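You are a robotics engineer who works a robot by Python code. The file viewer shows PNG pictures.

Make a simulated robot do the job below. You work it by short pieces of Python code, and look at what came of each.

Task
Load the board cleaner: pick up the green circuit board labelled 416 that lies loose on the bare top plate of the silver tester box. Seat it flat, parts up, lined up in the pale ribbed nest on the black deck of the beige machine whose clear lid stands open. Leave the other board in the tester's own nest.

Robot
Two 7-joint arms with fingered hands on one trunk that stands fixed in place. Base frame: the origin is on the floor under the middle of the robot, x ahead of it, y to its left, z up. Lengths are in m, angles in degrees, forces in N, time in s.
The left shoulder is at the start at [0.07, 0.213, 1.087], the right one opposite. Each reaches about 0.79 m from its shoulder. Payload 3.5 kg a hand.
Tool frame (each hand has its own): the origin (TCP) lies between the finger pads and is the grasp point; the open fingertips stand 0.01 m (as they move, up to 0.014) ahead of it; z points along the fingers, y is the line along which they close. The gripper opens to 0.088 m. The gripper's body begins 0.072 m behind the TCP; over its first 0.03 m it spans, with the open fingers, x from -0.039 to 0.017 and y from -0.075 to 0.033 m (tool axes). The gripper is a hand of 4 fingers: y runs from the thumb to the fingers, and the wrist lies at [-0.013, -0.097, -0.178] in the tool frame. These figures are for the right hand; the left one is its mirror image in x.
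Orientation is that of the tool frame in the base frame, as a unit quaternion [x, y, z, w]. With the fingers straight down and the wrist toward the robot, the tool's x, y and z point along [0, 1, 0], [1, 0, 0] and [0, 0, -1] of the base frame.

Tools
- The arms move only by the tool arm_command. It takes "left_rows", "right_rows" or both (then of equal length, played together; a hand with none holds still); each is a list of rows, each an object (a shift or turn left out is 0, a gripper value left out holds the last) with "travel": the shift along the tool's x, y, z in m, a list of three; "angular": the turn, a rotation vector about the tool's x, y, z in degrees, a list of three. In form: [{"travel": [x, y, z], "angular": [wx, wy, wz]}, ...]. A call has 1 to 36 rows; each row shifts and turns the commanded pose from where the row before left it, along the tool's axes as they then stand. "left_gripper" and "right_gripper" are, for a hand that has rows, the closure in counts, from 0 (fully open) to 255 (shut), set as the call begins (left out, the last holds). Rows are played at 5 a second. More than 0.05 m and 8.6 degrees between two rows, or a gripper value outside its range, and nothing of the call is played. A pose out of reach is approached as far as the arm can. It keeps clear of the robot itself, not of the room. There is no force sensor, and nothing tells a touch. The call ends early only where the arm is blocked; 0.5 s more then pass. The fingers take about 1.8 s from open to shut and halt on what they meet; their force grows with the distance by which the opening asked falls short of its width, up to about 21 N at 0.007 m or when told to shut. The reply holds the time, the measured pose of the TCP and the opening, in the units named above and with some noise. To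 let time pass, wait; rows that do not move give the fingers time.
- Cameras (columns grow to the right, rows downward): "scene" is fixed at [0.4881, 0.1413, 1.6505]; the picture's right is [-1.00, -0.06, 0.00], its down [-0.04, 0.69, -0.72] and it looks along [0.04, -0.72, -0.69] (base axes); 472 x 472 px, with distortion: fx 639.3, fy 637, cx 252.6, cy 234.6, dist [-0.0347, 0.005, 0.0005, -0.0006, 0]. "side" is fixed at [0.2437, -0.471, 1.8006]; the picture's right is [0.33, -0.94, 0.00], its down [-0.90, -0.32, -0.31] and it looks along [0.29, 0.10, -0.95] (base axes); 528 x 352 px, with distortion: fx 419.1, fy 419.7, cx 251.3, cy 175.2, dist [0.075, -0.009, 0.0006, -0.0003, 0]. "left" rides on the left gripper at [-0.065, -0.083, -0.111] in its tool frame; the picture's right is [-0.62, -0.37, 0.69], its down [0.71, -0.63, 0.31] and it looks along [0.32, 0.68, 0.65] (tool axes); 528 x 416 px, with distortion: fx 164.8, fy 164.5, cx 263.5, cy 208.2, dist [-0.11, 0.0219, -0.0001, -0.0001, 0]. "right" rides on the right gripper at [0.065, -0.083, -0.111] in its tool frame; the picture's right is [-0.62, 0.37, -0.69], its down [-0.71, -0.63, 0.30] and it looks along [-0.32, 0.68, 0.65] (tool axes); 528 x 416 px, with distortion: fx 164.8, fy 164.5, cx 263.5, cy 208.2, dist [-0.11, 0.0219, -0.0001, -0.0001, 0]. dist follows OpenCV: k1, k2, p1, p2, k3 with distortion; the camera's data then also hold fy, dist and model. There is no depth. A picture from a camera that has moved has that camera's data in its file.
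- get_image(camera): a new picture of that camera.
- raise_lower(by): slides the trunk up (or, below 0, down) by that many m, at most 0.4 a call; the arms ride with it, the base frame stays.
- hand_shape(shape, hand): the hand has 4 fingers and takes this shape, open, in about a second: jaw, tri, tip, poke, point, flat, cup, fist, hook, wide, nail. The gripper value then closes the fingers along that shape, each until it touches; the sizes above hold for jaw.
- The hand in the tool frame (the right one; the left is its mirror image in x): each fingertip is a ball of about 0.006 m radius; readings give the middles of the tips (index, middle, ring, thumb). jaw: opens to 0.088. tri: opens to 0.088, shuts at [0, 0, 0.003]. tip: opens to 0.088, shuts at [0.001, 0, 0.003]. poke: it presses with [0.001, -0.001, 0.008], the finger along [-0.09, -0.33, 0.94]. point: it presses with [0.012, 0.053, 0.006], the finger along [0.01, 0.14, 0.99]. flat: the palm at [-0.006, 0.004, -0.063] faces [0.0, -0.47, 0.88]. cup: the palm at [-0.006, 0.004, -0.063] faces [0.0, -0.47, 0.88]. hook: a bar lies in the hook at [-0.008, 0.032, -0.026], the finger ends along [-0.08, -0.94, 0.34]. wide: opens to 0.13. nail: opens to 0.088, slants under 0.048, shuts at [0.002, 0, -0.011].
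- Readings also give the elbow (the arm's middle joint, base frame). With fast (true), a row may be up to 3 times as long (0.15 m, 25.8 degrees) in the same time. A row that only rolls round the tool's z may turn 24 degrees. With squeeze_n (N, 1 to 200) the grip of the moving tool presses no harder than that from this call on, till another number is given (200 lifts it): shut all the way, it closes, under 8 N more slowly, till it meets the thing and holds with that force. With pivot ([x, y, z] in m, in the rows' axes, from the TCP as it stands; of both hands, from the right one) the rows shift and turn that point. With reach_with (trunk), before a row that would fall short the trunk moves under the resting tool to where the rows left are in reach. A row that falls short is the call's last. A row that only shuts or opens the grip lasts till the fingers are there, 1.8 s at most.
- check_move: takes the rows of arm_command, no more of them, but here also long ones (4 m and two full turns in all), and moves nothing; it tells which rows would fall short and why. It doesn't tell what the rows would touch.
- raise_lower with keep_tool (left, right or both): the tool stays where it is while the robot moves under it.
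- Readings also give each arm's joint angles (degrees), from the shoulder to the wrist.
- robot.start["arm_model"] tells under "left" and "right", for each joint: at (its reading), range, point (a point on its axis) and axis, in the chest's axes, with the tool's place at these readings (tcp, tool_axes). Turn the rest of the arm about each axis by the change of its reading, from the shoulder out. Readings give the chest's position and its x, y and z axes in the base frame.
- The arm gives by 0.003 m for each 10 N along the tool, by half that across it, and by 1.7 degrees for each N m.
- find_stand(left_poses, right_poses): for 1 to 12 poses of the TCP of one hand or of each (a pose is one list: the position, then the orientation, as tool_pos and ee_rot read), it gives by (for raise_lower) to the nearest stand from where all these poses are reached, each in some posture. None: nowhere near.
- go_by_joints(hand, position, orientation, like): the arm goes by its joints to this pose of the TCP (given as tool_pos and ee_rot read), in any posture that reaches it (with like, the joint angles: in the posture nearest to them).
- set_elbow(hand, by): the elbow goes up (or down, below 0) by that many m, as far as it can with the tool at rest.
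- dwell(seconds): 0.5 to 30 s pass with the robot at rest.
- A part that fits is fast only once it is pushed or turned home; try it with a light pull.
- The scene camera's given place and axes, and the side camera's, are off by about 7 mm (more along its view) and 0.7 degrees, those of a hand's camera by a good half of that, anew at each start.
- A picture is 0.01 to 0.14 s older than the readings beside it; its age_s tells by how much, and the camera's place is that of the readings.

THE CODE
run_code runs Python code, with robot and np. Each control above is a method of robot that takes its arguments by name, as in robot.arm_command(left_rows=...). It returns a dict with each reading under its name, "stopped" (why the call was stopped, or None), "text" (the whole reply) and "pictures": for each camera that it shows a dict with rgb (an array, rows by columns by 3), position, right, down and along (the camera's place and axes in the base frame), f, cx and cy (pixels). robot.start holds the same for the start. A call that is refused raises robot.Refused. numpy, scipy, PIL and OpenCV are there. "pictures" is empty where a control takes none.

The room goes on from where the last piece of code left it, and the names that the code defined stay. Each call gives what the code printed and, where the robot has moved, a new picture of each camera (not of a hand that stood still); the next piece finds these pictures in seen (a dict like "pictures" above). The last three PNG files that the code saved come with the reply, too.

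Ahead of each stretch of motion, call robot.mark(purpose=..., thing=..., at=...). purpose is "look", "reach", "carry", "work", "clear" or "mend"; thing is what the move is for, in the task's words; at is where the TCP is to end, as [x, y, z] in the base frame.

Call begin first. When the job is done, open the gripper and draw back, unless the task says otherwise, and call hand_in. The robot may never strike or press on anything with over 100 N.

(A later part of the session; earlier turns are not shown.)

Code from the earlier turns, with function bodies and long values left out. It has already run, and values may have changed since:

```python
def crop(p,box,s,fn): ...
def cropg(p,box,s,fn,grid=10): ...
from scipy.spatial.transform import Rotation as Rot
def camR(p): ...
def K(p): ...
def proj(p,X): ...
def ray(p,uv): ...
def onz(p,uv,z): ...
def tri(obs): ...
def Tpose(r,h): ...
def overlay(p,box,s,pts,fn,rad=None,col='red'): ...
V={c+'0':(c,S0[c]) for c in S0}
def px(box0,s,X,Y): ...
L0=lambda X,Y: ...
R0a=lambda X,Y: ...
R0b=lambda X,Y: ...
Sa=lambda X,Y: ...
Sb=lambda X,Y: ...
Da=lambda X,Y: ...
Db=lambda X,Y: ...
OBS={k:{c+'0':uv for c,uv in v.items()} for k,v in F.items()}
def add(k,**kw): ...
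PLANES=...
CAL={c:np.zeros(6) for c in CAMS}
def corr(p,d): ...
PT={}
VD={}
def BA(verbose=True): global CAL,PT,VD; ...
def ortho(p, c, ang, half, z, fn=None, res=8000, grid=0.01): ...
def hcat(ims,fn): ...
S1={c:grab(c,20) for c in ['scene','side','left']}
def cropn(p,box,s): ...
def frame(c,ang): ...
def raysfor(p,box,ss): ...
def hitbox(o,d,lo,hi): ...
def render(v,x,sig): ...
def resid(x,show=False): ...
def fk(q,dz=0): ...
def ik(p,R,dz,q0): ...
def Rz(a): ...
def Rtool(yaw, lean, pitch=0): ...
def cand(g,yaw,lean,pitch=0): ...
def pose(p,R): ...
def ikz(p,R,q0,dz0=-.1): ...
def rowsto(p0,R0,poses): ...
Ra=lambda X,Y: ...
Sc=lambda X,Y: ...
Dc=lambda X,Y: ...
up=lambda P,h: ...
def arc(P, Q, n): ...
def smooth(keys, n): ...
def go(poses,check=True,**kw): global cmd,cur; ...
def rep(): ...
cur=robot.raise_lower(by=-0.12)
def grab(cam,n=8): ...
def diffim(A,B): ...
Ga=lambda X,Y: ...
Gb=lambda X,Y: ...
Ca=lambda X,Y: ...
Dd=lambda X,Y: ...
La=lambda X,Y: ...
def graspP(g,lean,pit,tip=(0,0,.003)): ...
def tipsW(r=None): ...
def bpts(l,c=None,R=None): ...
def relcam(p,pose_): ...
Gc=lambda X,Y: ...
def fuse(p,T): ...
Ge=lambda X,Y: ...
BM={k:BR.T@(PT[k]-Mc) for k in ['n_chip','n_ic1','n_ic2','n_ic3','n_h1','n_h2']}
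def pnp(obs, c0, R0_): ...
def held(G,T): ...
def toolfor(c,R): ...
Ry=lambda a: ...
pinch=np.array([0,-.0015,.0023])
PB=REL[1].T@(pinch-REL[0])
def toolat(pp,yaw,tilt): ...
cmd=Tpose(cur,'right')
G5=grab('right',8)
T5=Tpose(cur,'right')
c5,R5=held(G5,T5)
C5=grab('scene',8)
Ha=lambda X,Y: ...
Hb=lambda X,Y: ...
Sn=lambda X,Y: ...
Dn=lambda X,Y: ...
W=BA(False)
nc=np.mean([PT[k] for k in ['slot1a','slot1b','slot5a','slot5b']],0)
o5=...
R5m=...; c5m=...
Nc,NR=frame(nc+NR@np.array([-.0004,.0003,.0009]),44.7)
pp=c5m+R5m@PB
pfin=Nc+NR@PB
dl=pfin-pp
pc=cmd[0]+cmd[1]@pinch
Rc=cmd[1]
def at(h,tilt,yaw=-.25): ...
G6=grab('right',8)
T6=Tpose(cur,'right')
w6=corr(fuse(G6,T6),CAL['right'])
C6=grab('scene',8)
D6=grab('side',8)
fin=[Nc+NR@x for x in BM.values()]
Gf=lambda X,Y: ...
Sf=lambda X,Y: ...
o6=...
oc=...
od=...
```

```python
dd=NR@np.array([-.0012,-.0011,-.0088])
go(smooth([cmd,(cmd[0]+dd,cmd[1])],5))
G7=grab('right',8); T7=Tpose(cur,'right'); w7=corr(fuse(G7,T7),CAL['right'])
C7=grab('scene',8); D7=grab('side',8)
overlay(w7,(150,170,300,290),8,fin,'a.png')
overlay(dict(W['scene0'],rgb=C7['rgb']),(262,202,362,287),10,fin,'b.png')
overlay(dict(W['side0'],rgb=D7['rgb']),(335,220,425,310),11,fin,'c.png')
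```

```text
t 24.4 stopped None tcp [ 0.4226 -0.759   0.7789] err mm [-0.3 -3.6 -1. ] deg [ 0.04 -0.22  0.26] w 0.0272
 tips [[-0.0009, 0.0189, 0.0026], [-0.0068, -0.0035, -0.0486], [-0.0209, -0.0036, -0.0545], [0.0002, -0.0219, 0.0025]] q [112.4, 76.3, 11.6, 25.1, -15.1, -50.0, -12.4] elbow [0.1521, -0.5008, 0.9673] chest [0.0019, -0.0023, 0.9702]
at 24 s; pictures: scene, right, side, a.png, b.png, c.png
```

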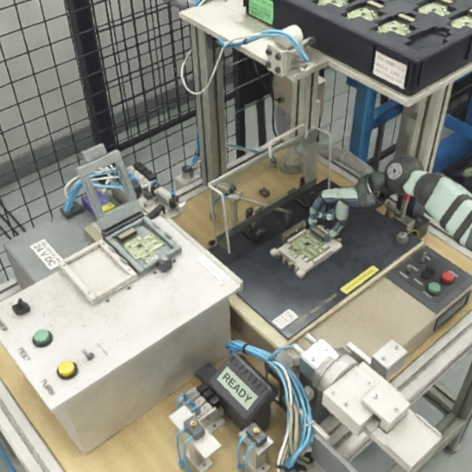

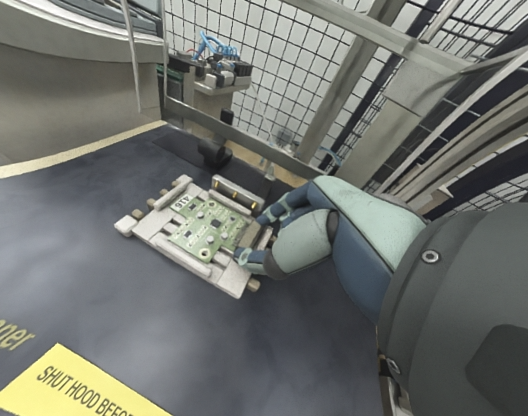

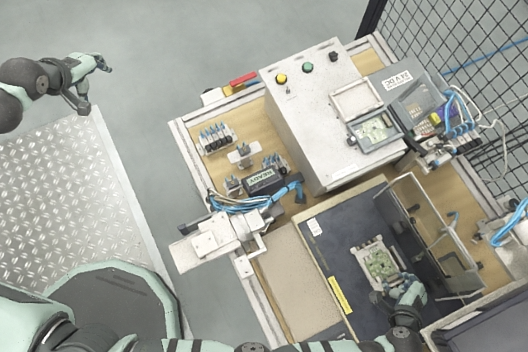

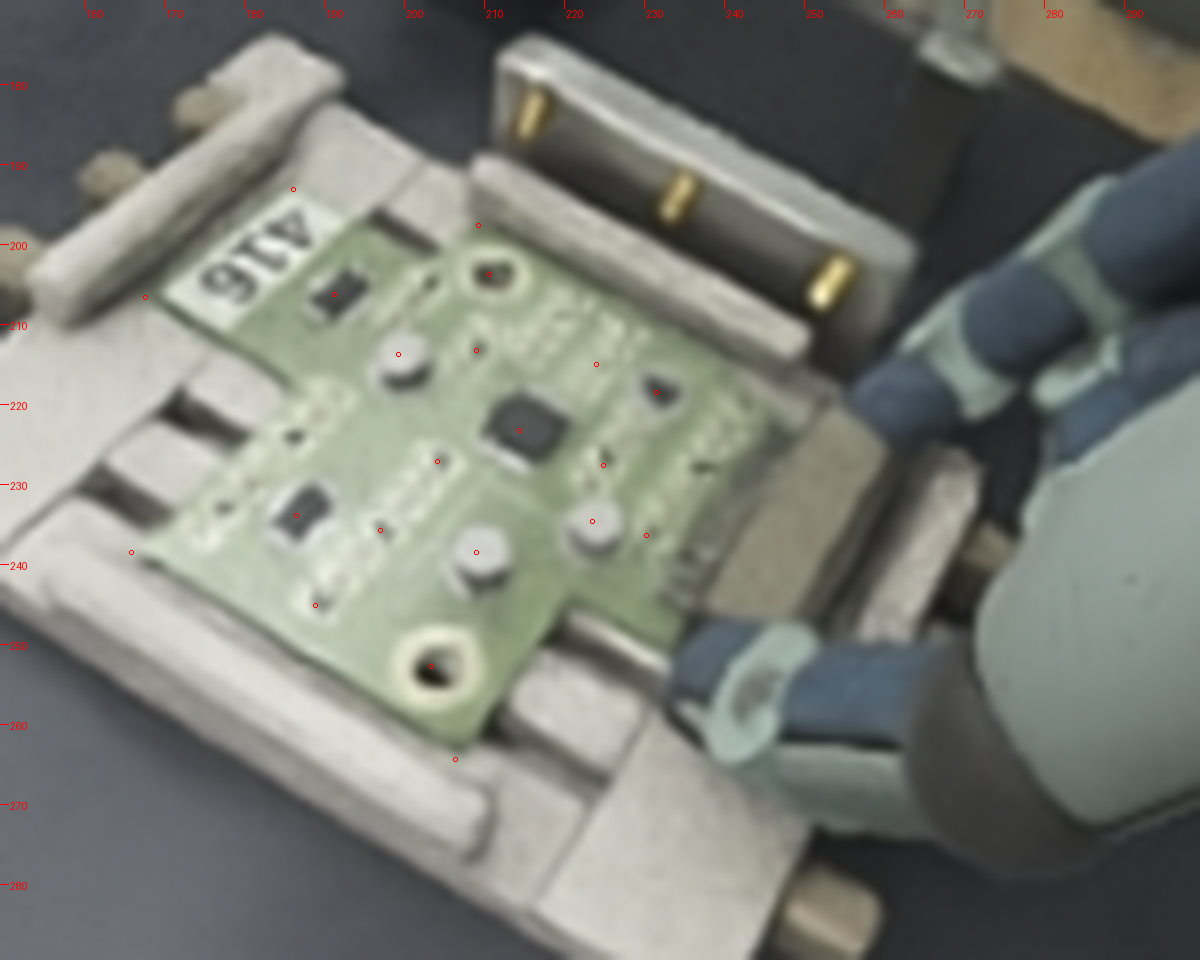

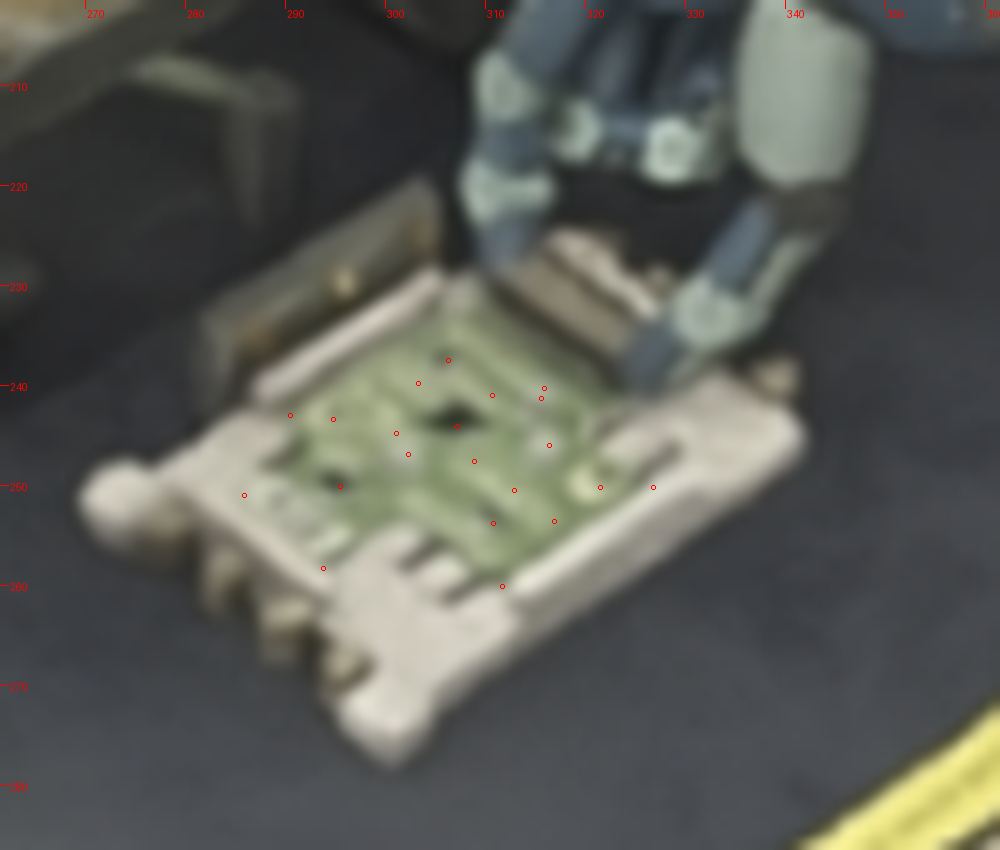

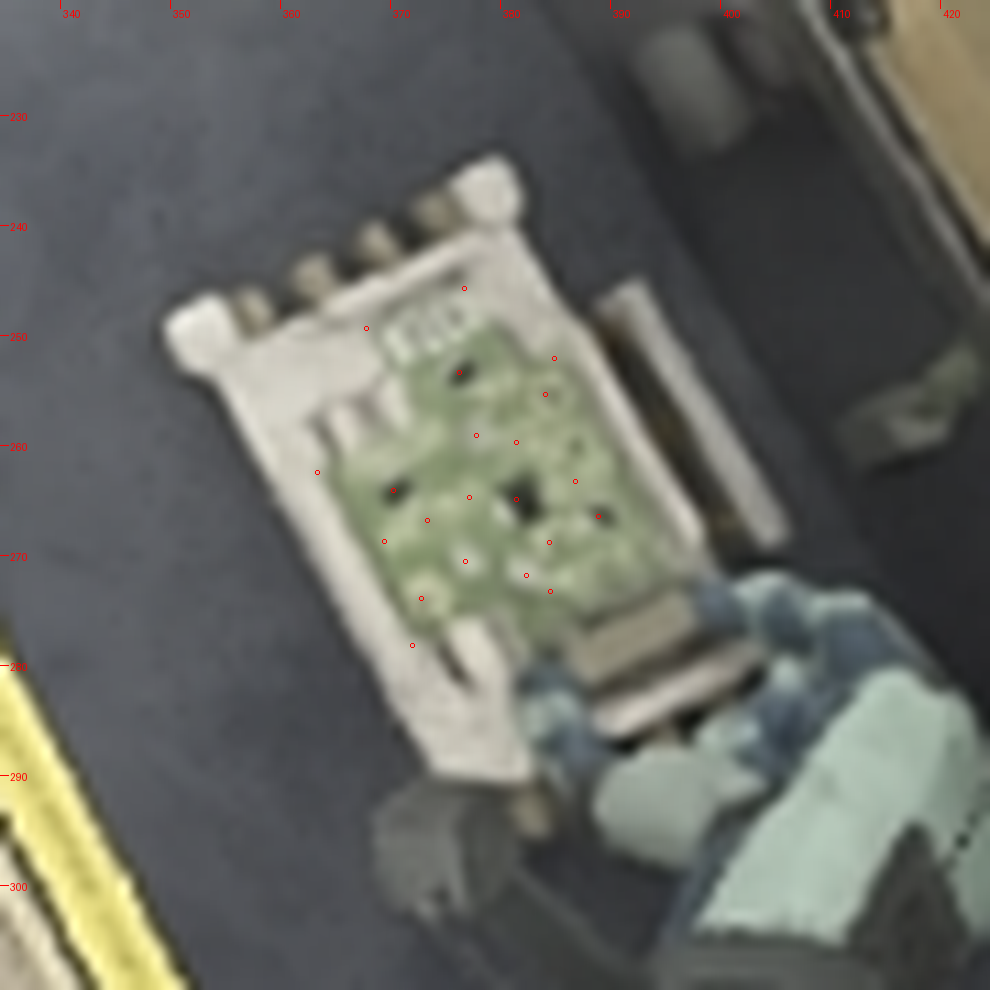

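```python
end=(cmd[0]+np.array([-.035,.11,.115]),cmd[1])
robot.mark(purpose='clear',thing='green circuit board 416',at=end[0].round(3).tolist())
go([cmd],right_gripper=125)
assert cur['right_width']>.04
k1=(cmd[0]+np.array([-.001,.001,.02]),cmd[1])
go([(cmd[0]+np.array([0,0,.004]),cmd[1]),(cmd[0]+np.array([0,0,.011]),cmd[1]),k1])
k2=(cmd[0]+np.array([-.008,.025,.035]),cmd[1])
go(smooth([cmd,k2,end],9),right_gripper=0)
G8=grab('right',8); T8=Tpose(cur,'right'); w8=corr(fuse(G8,T8),CAL['right'])
C8=grab('scene',10); D8=grab('side',10)
hcat([ortho(w,Nc,44.7,.065,Nc[2]+.0016,res=4800) for w in (w8,dict(W['scene0'],rgb=C8['rgb']),dict(W['side0'],rgb=D8['rgb']))],'a.png')
overlay(dict(W['scene0'],rgb=C8['rgb']),(262,202,362,287),10,fin,'b.png')
hcat([diffim(C8,S1['scene']).resize((800,800)),diffim(D8,S1['side']).resize((1056,704))],'c.png')
```

```text
t 26.1 stopped None tcp [ 0.4222 -0.759   0.7787] err mm [-0.7 -3.6 -1.2] deg [ 0.26 -0.09  0.17] w 0.0479
 tips [[-0.0004, 0.0285, 0.0025], [-0.0073, -0.0031, -0.0405], [-0.0208, -0.0066, -0.0475], [0.0007, -0.0322, 0.0023]] q [112.4, 76.3, 11.5, 25.0, -14.9, -50.2, -12.4] elbow [0.1521, -0.5008, 0.9673] chest [0.002, -0.0023, 0.9701]
t 27.4 stopped None tcp [ 0.4234 -0.7583  0.7981] err mm [ 1.5 -3.9 -1.8] deg [-0.01 -0.09  0.23] w 0.0455
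 tips [[-0.0004, 0.0285, 0.0025], [-0.0073, -0.0031, -0.0405], [-0.0208, -0.0066, -0.0475], [0.0004, -0.0301, 0.0019]] q [121.6, 75.1, -1.9, 25.6, -21.6, -50.1, -4.7] elbow [0.1471, -0.4954, 0.9778] chest [0.0022, -0.0028, 0.9701]
t 29.5 stopped None tcp [ 0.3872 -0.6476  0.8933] err mm [-0.7 -2.2 -1.6] deg [-0.17 -0.28  0.16] w 0.0852
 tips [[-0.0004, 0.0486, 0.0011], [-0.0073, -0.0031, -0.0405], [-0.0208, -0.0066, -0.0475], [-0.0003, -0.0496, 0.0004]] q [155.1, 38.7, -75.8, 77.5, -59.5, -15.4, 20.0] elbow [0.1672, -0.4186, 1.1569] chest [0.003, -0.0021, 0.9711]
at 30 s; pictures: scene, right, side, a.png, b.png, c.png
```

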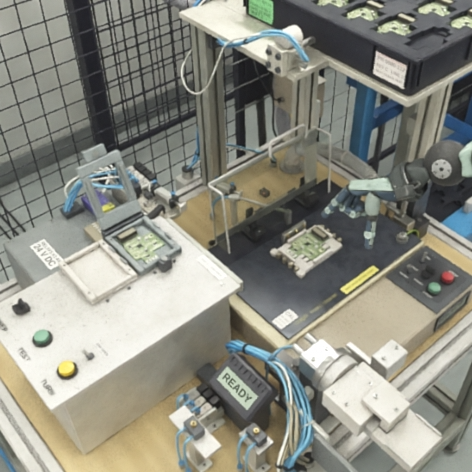

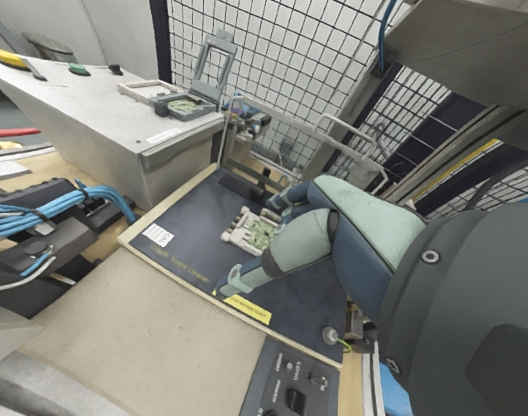

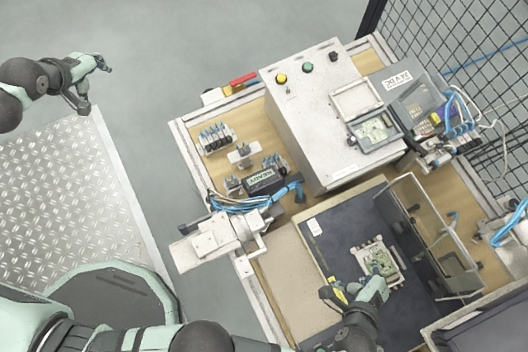

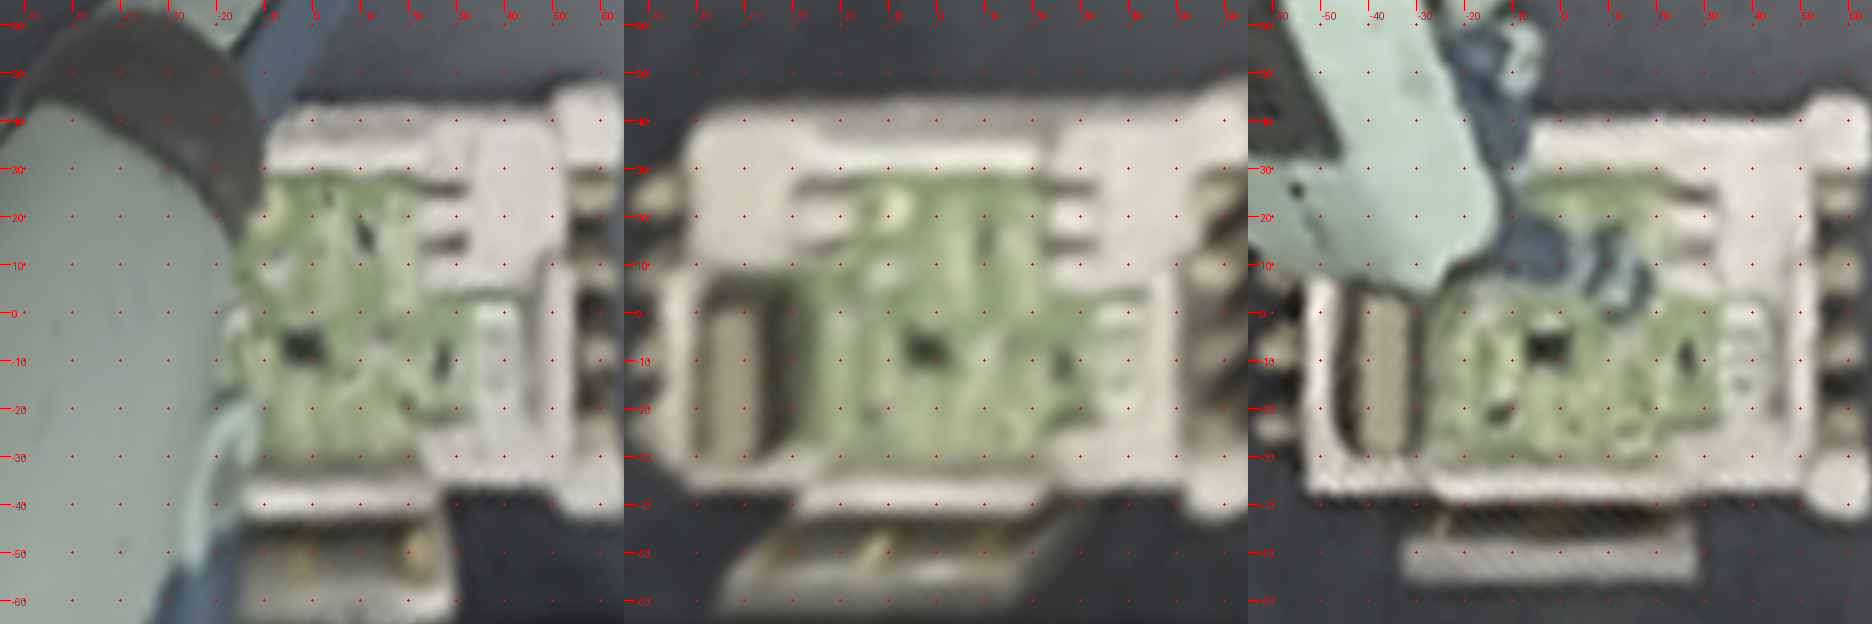

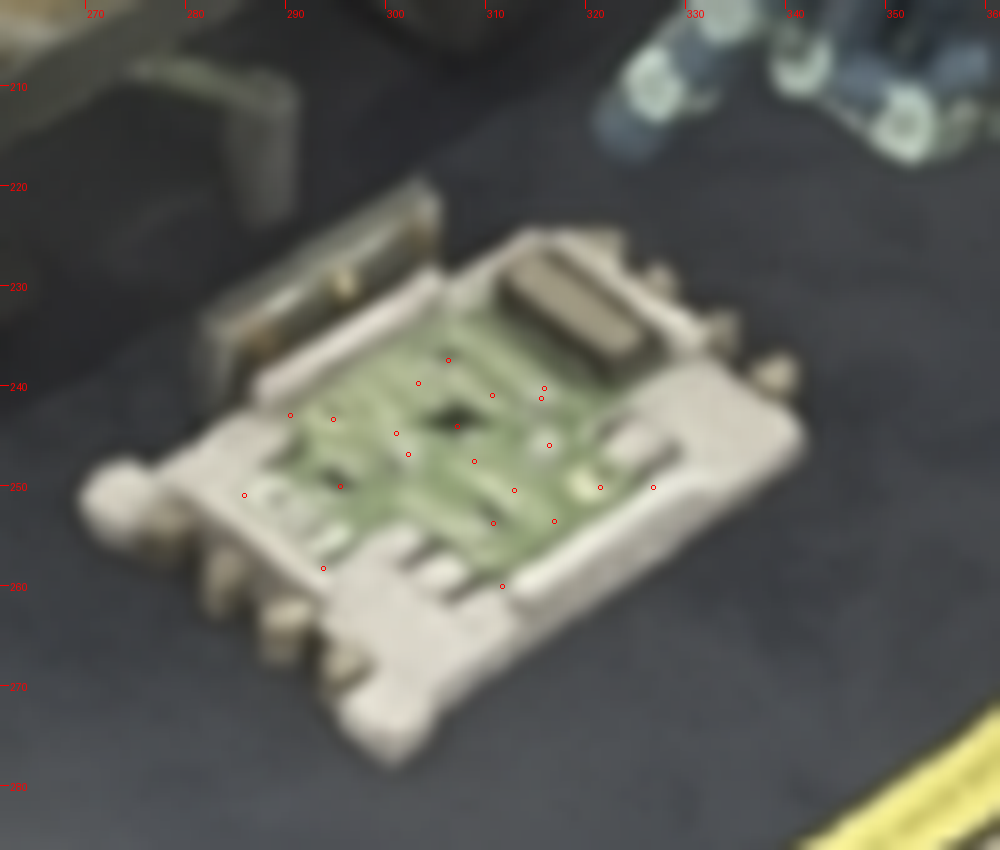

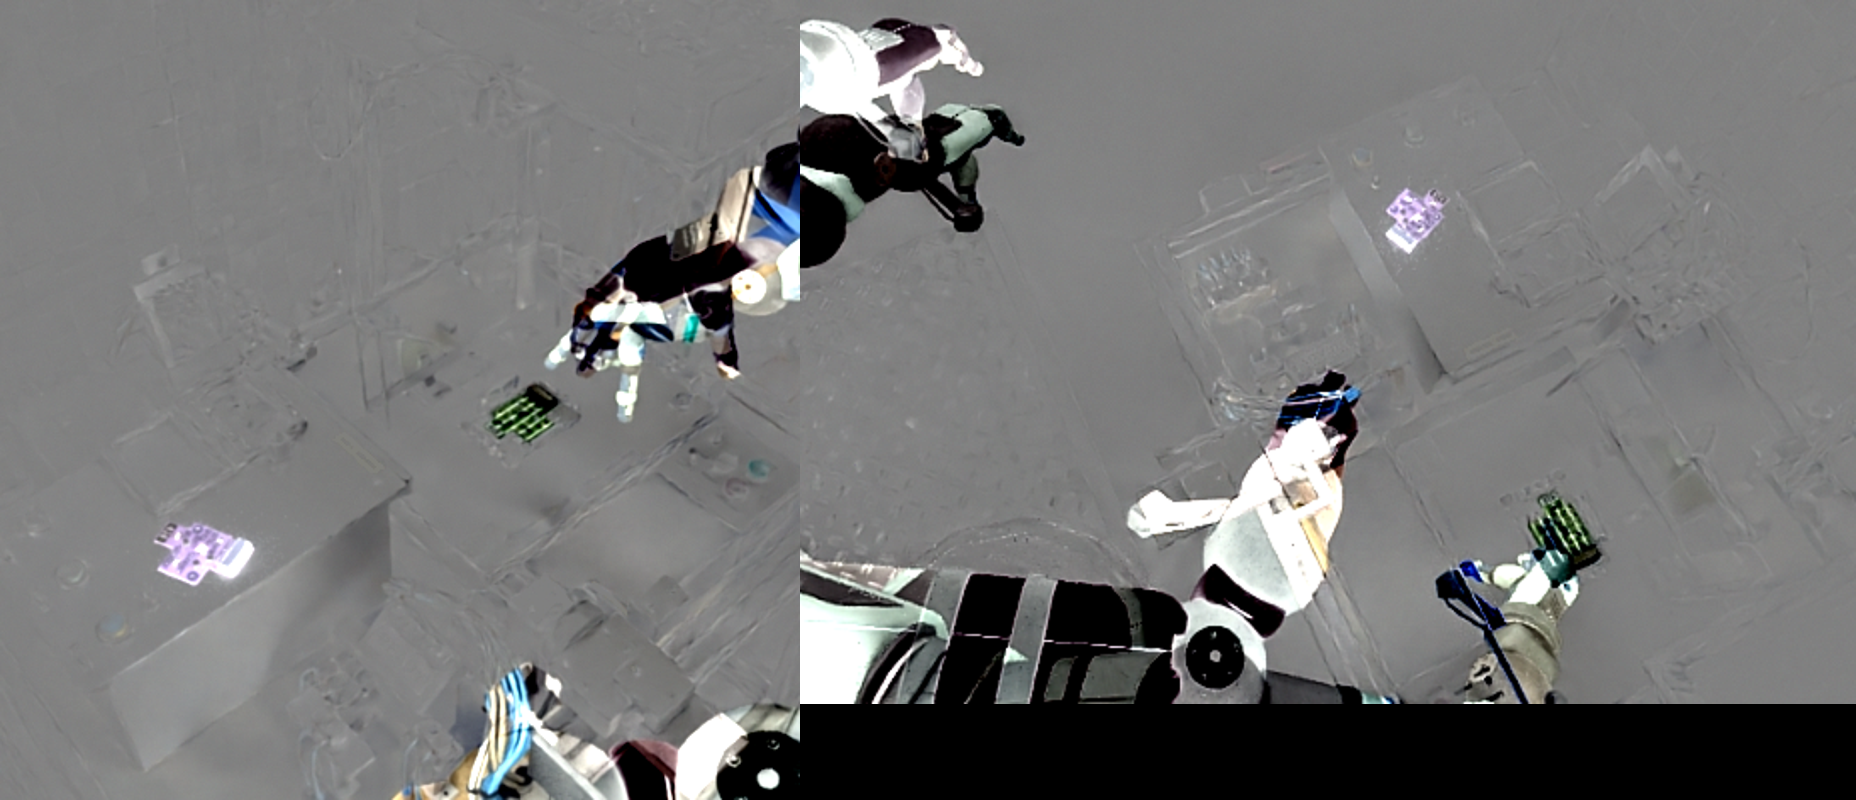

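```python
hcat([cropg(s_,(385,235,472,315),7,None,grid=0) for s_ in (S1['scene'],C5,C8)],'a.png')
hcat([cropg(s_,(0,200,190,390),4,None,grid=0) for s_ in (S1['scene'],C8)],'b.png')
```

```text
at 30 s; pictures: a.png, b.png
```

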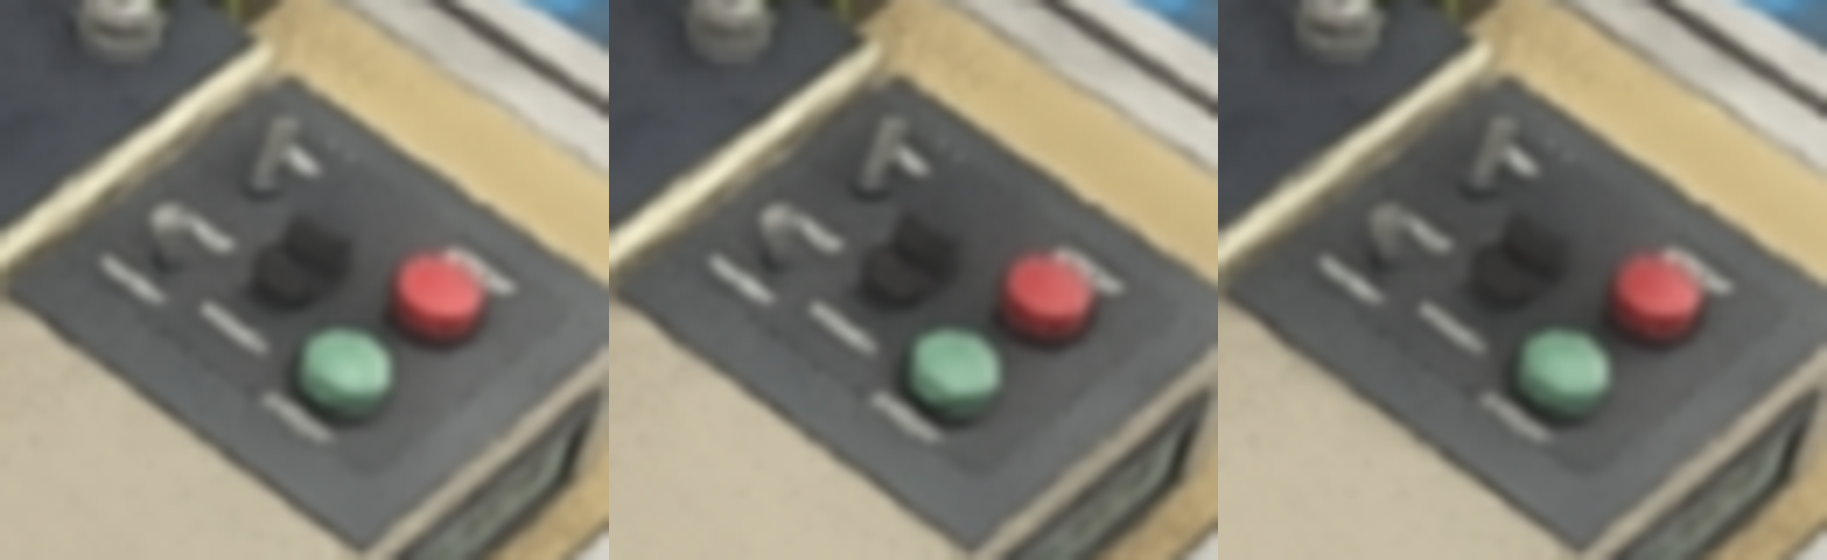

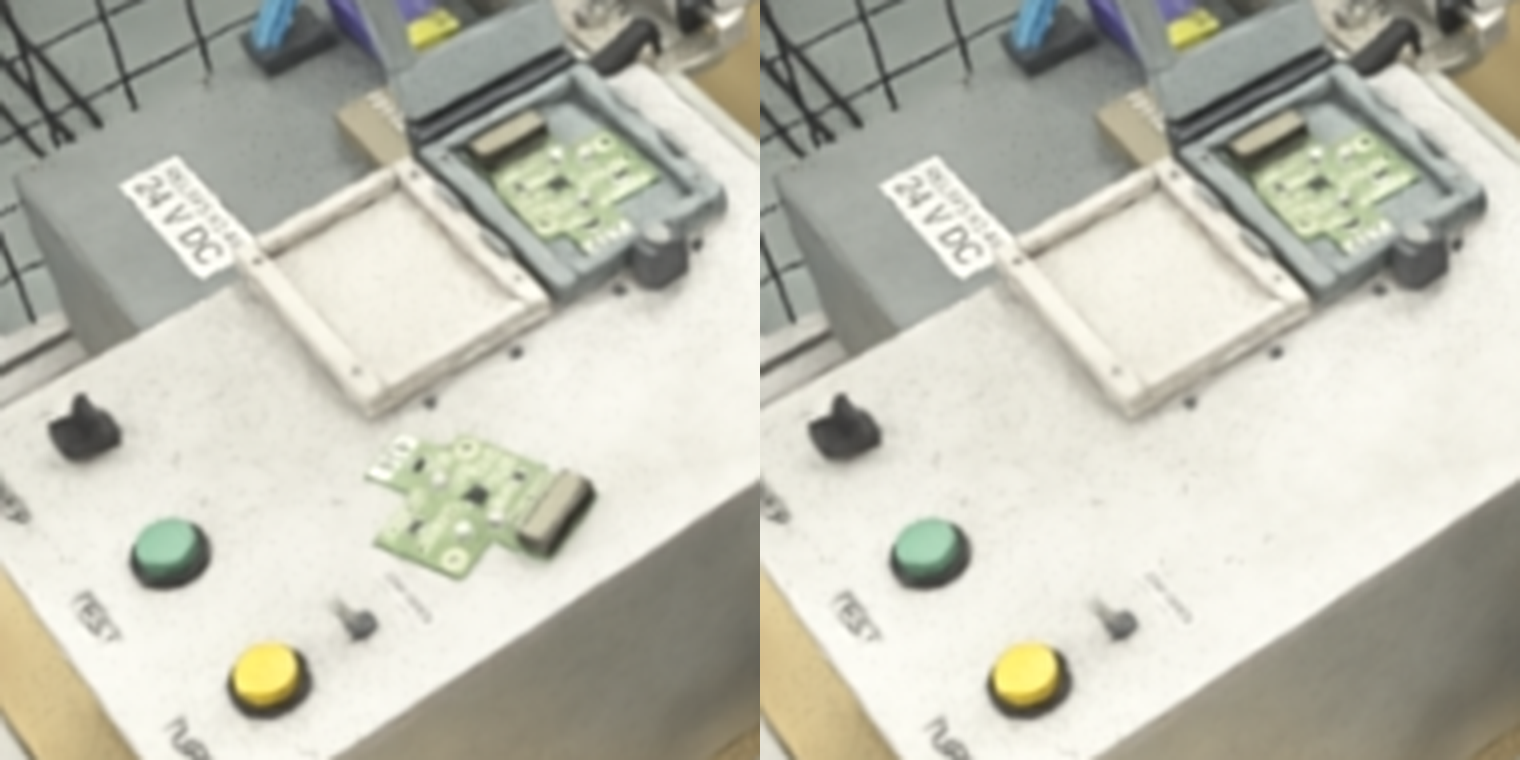

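Request:
hand_in()

```text
Handed in.
```

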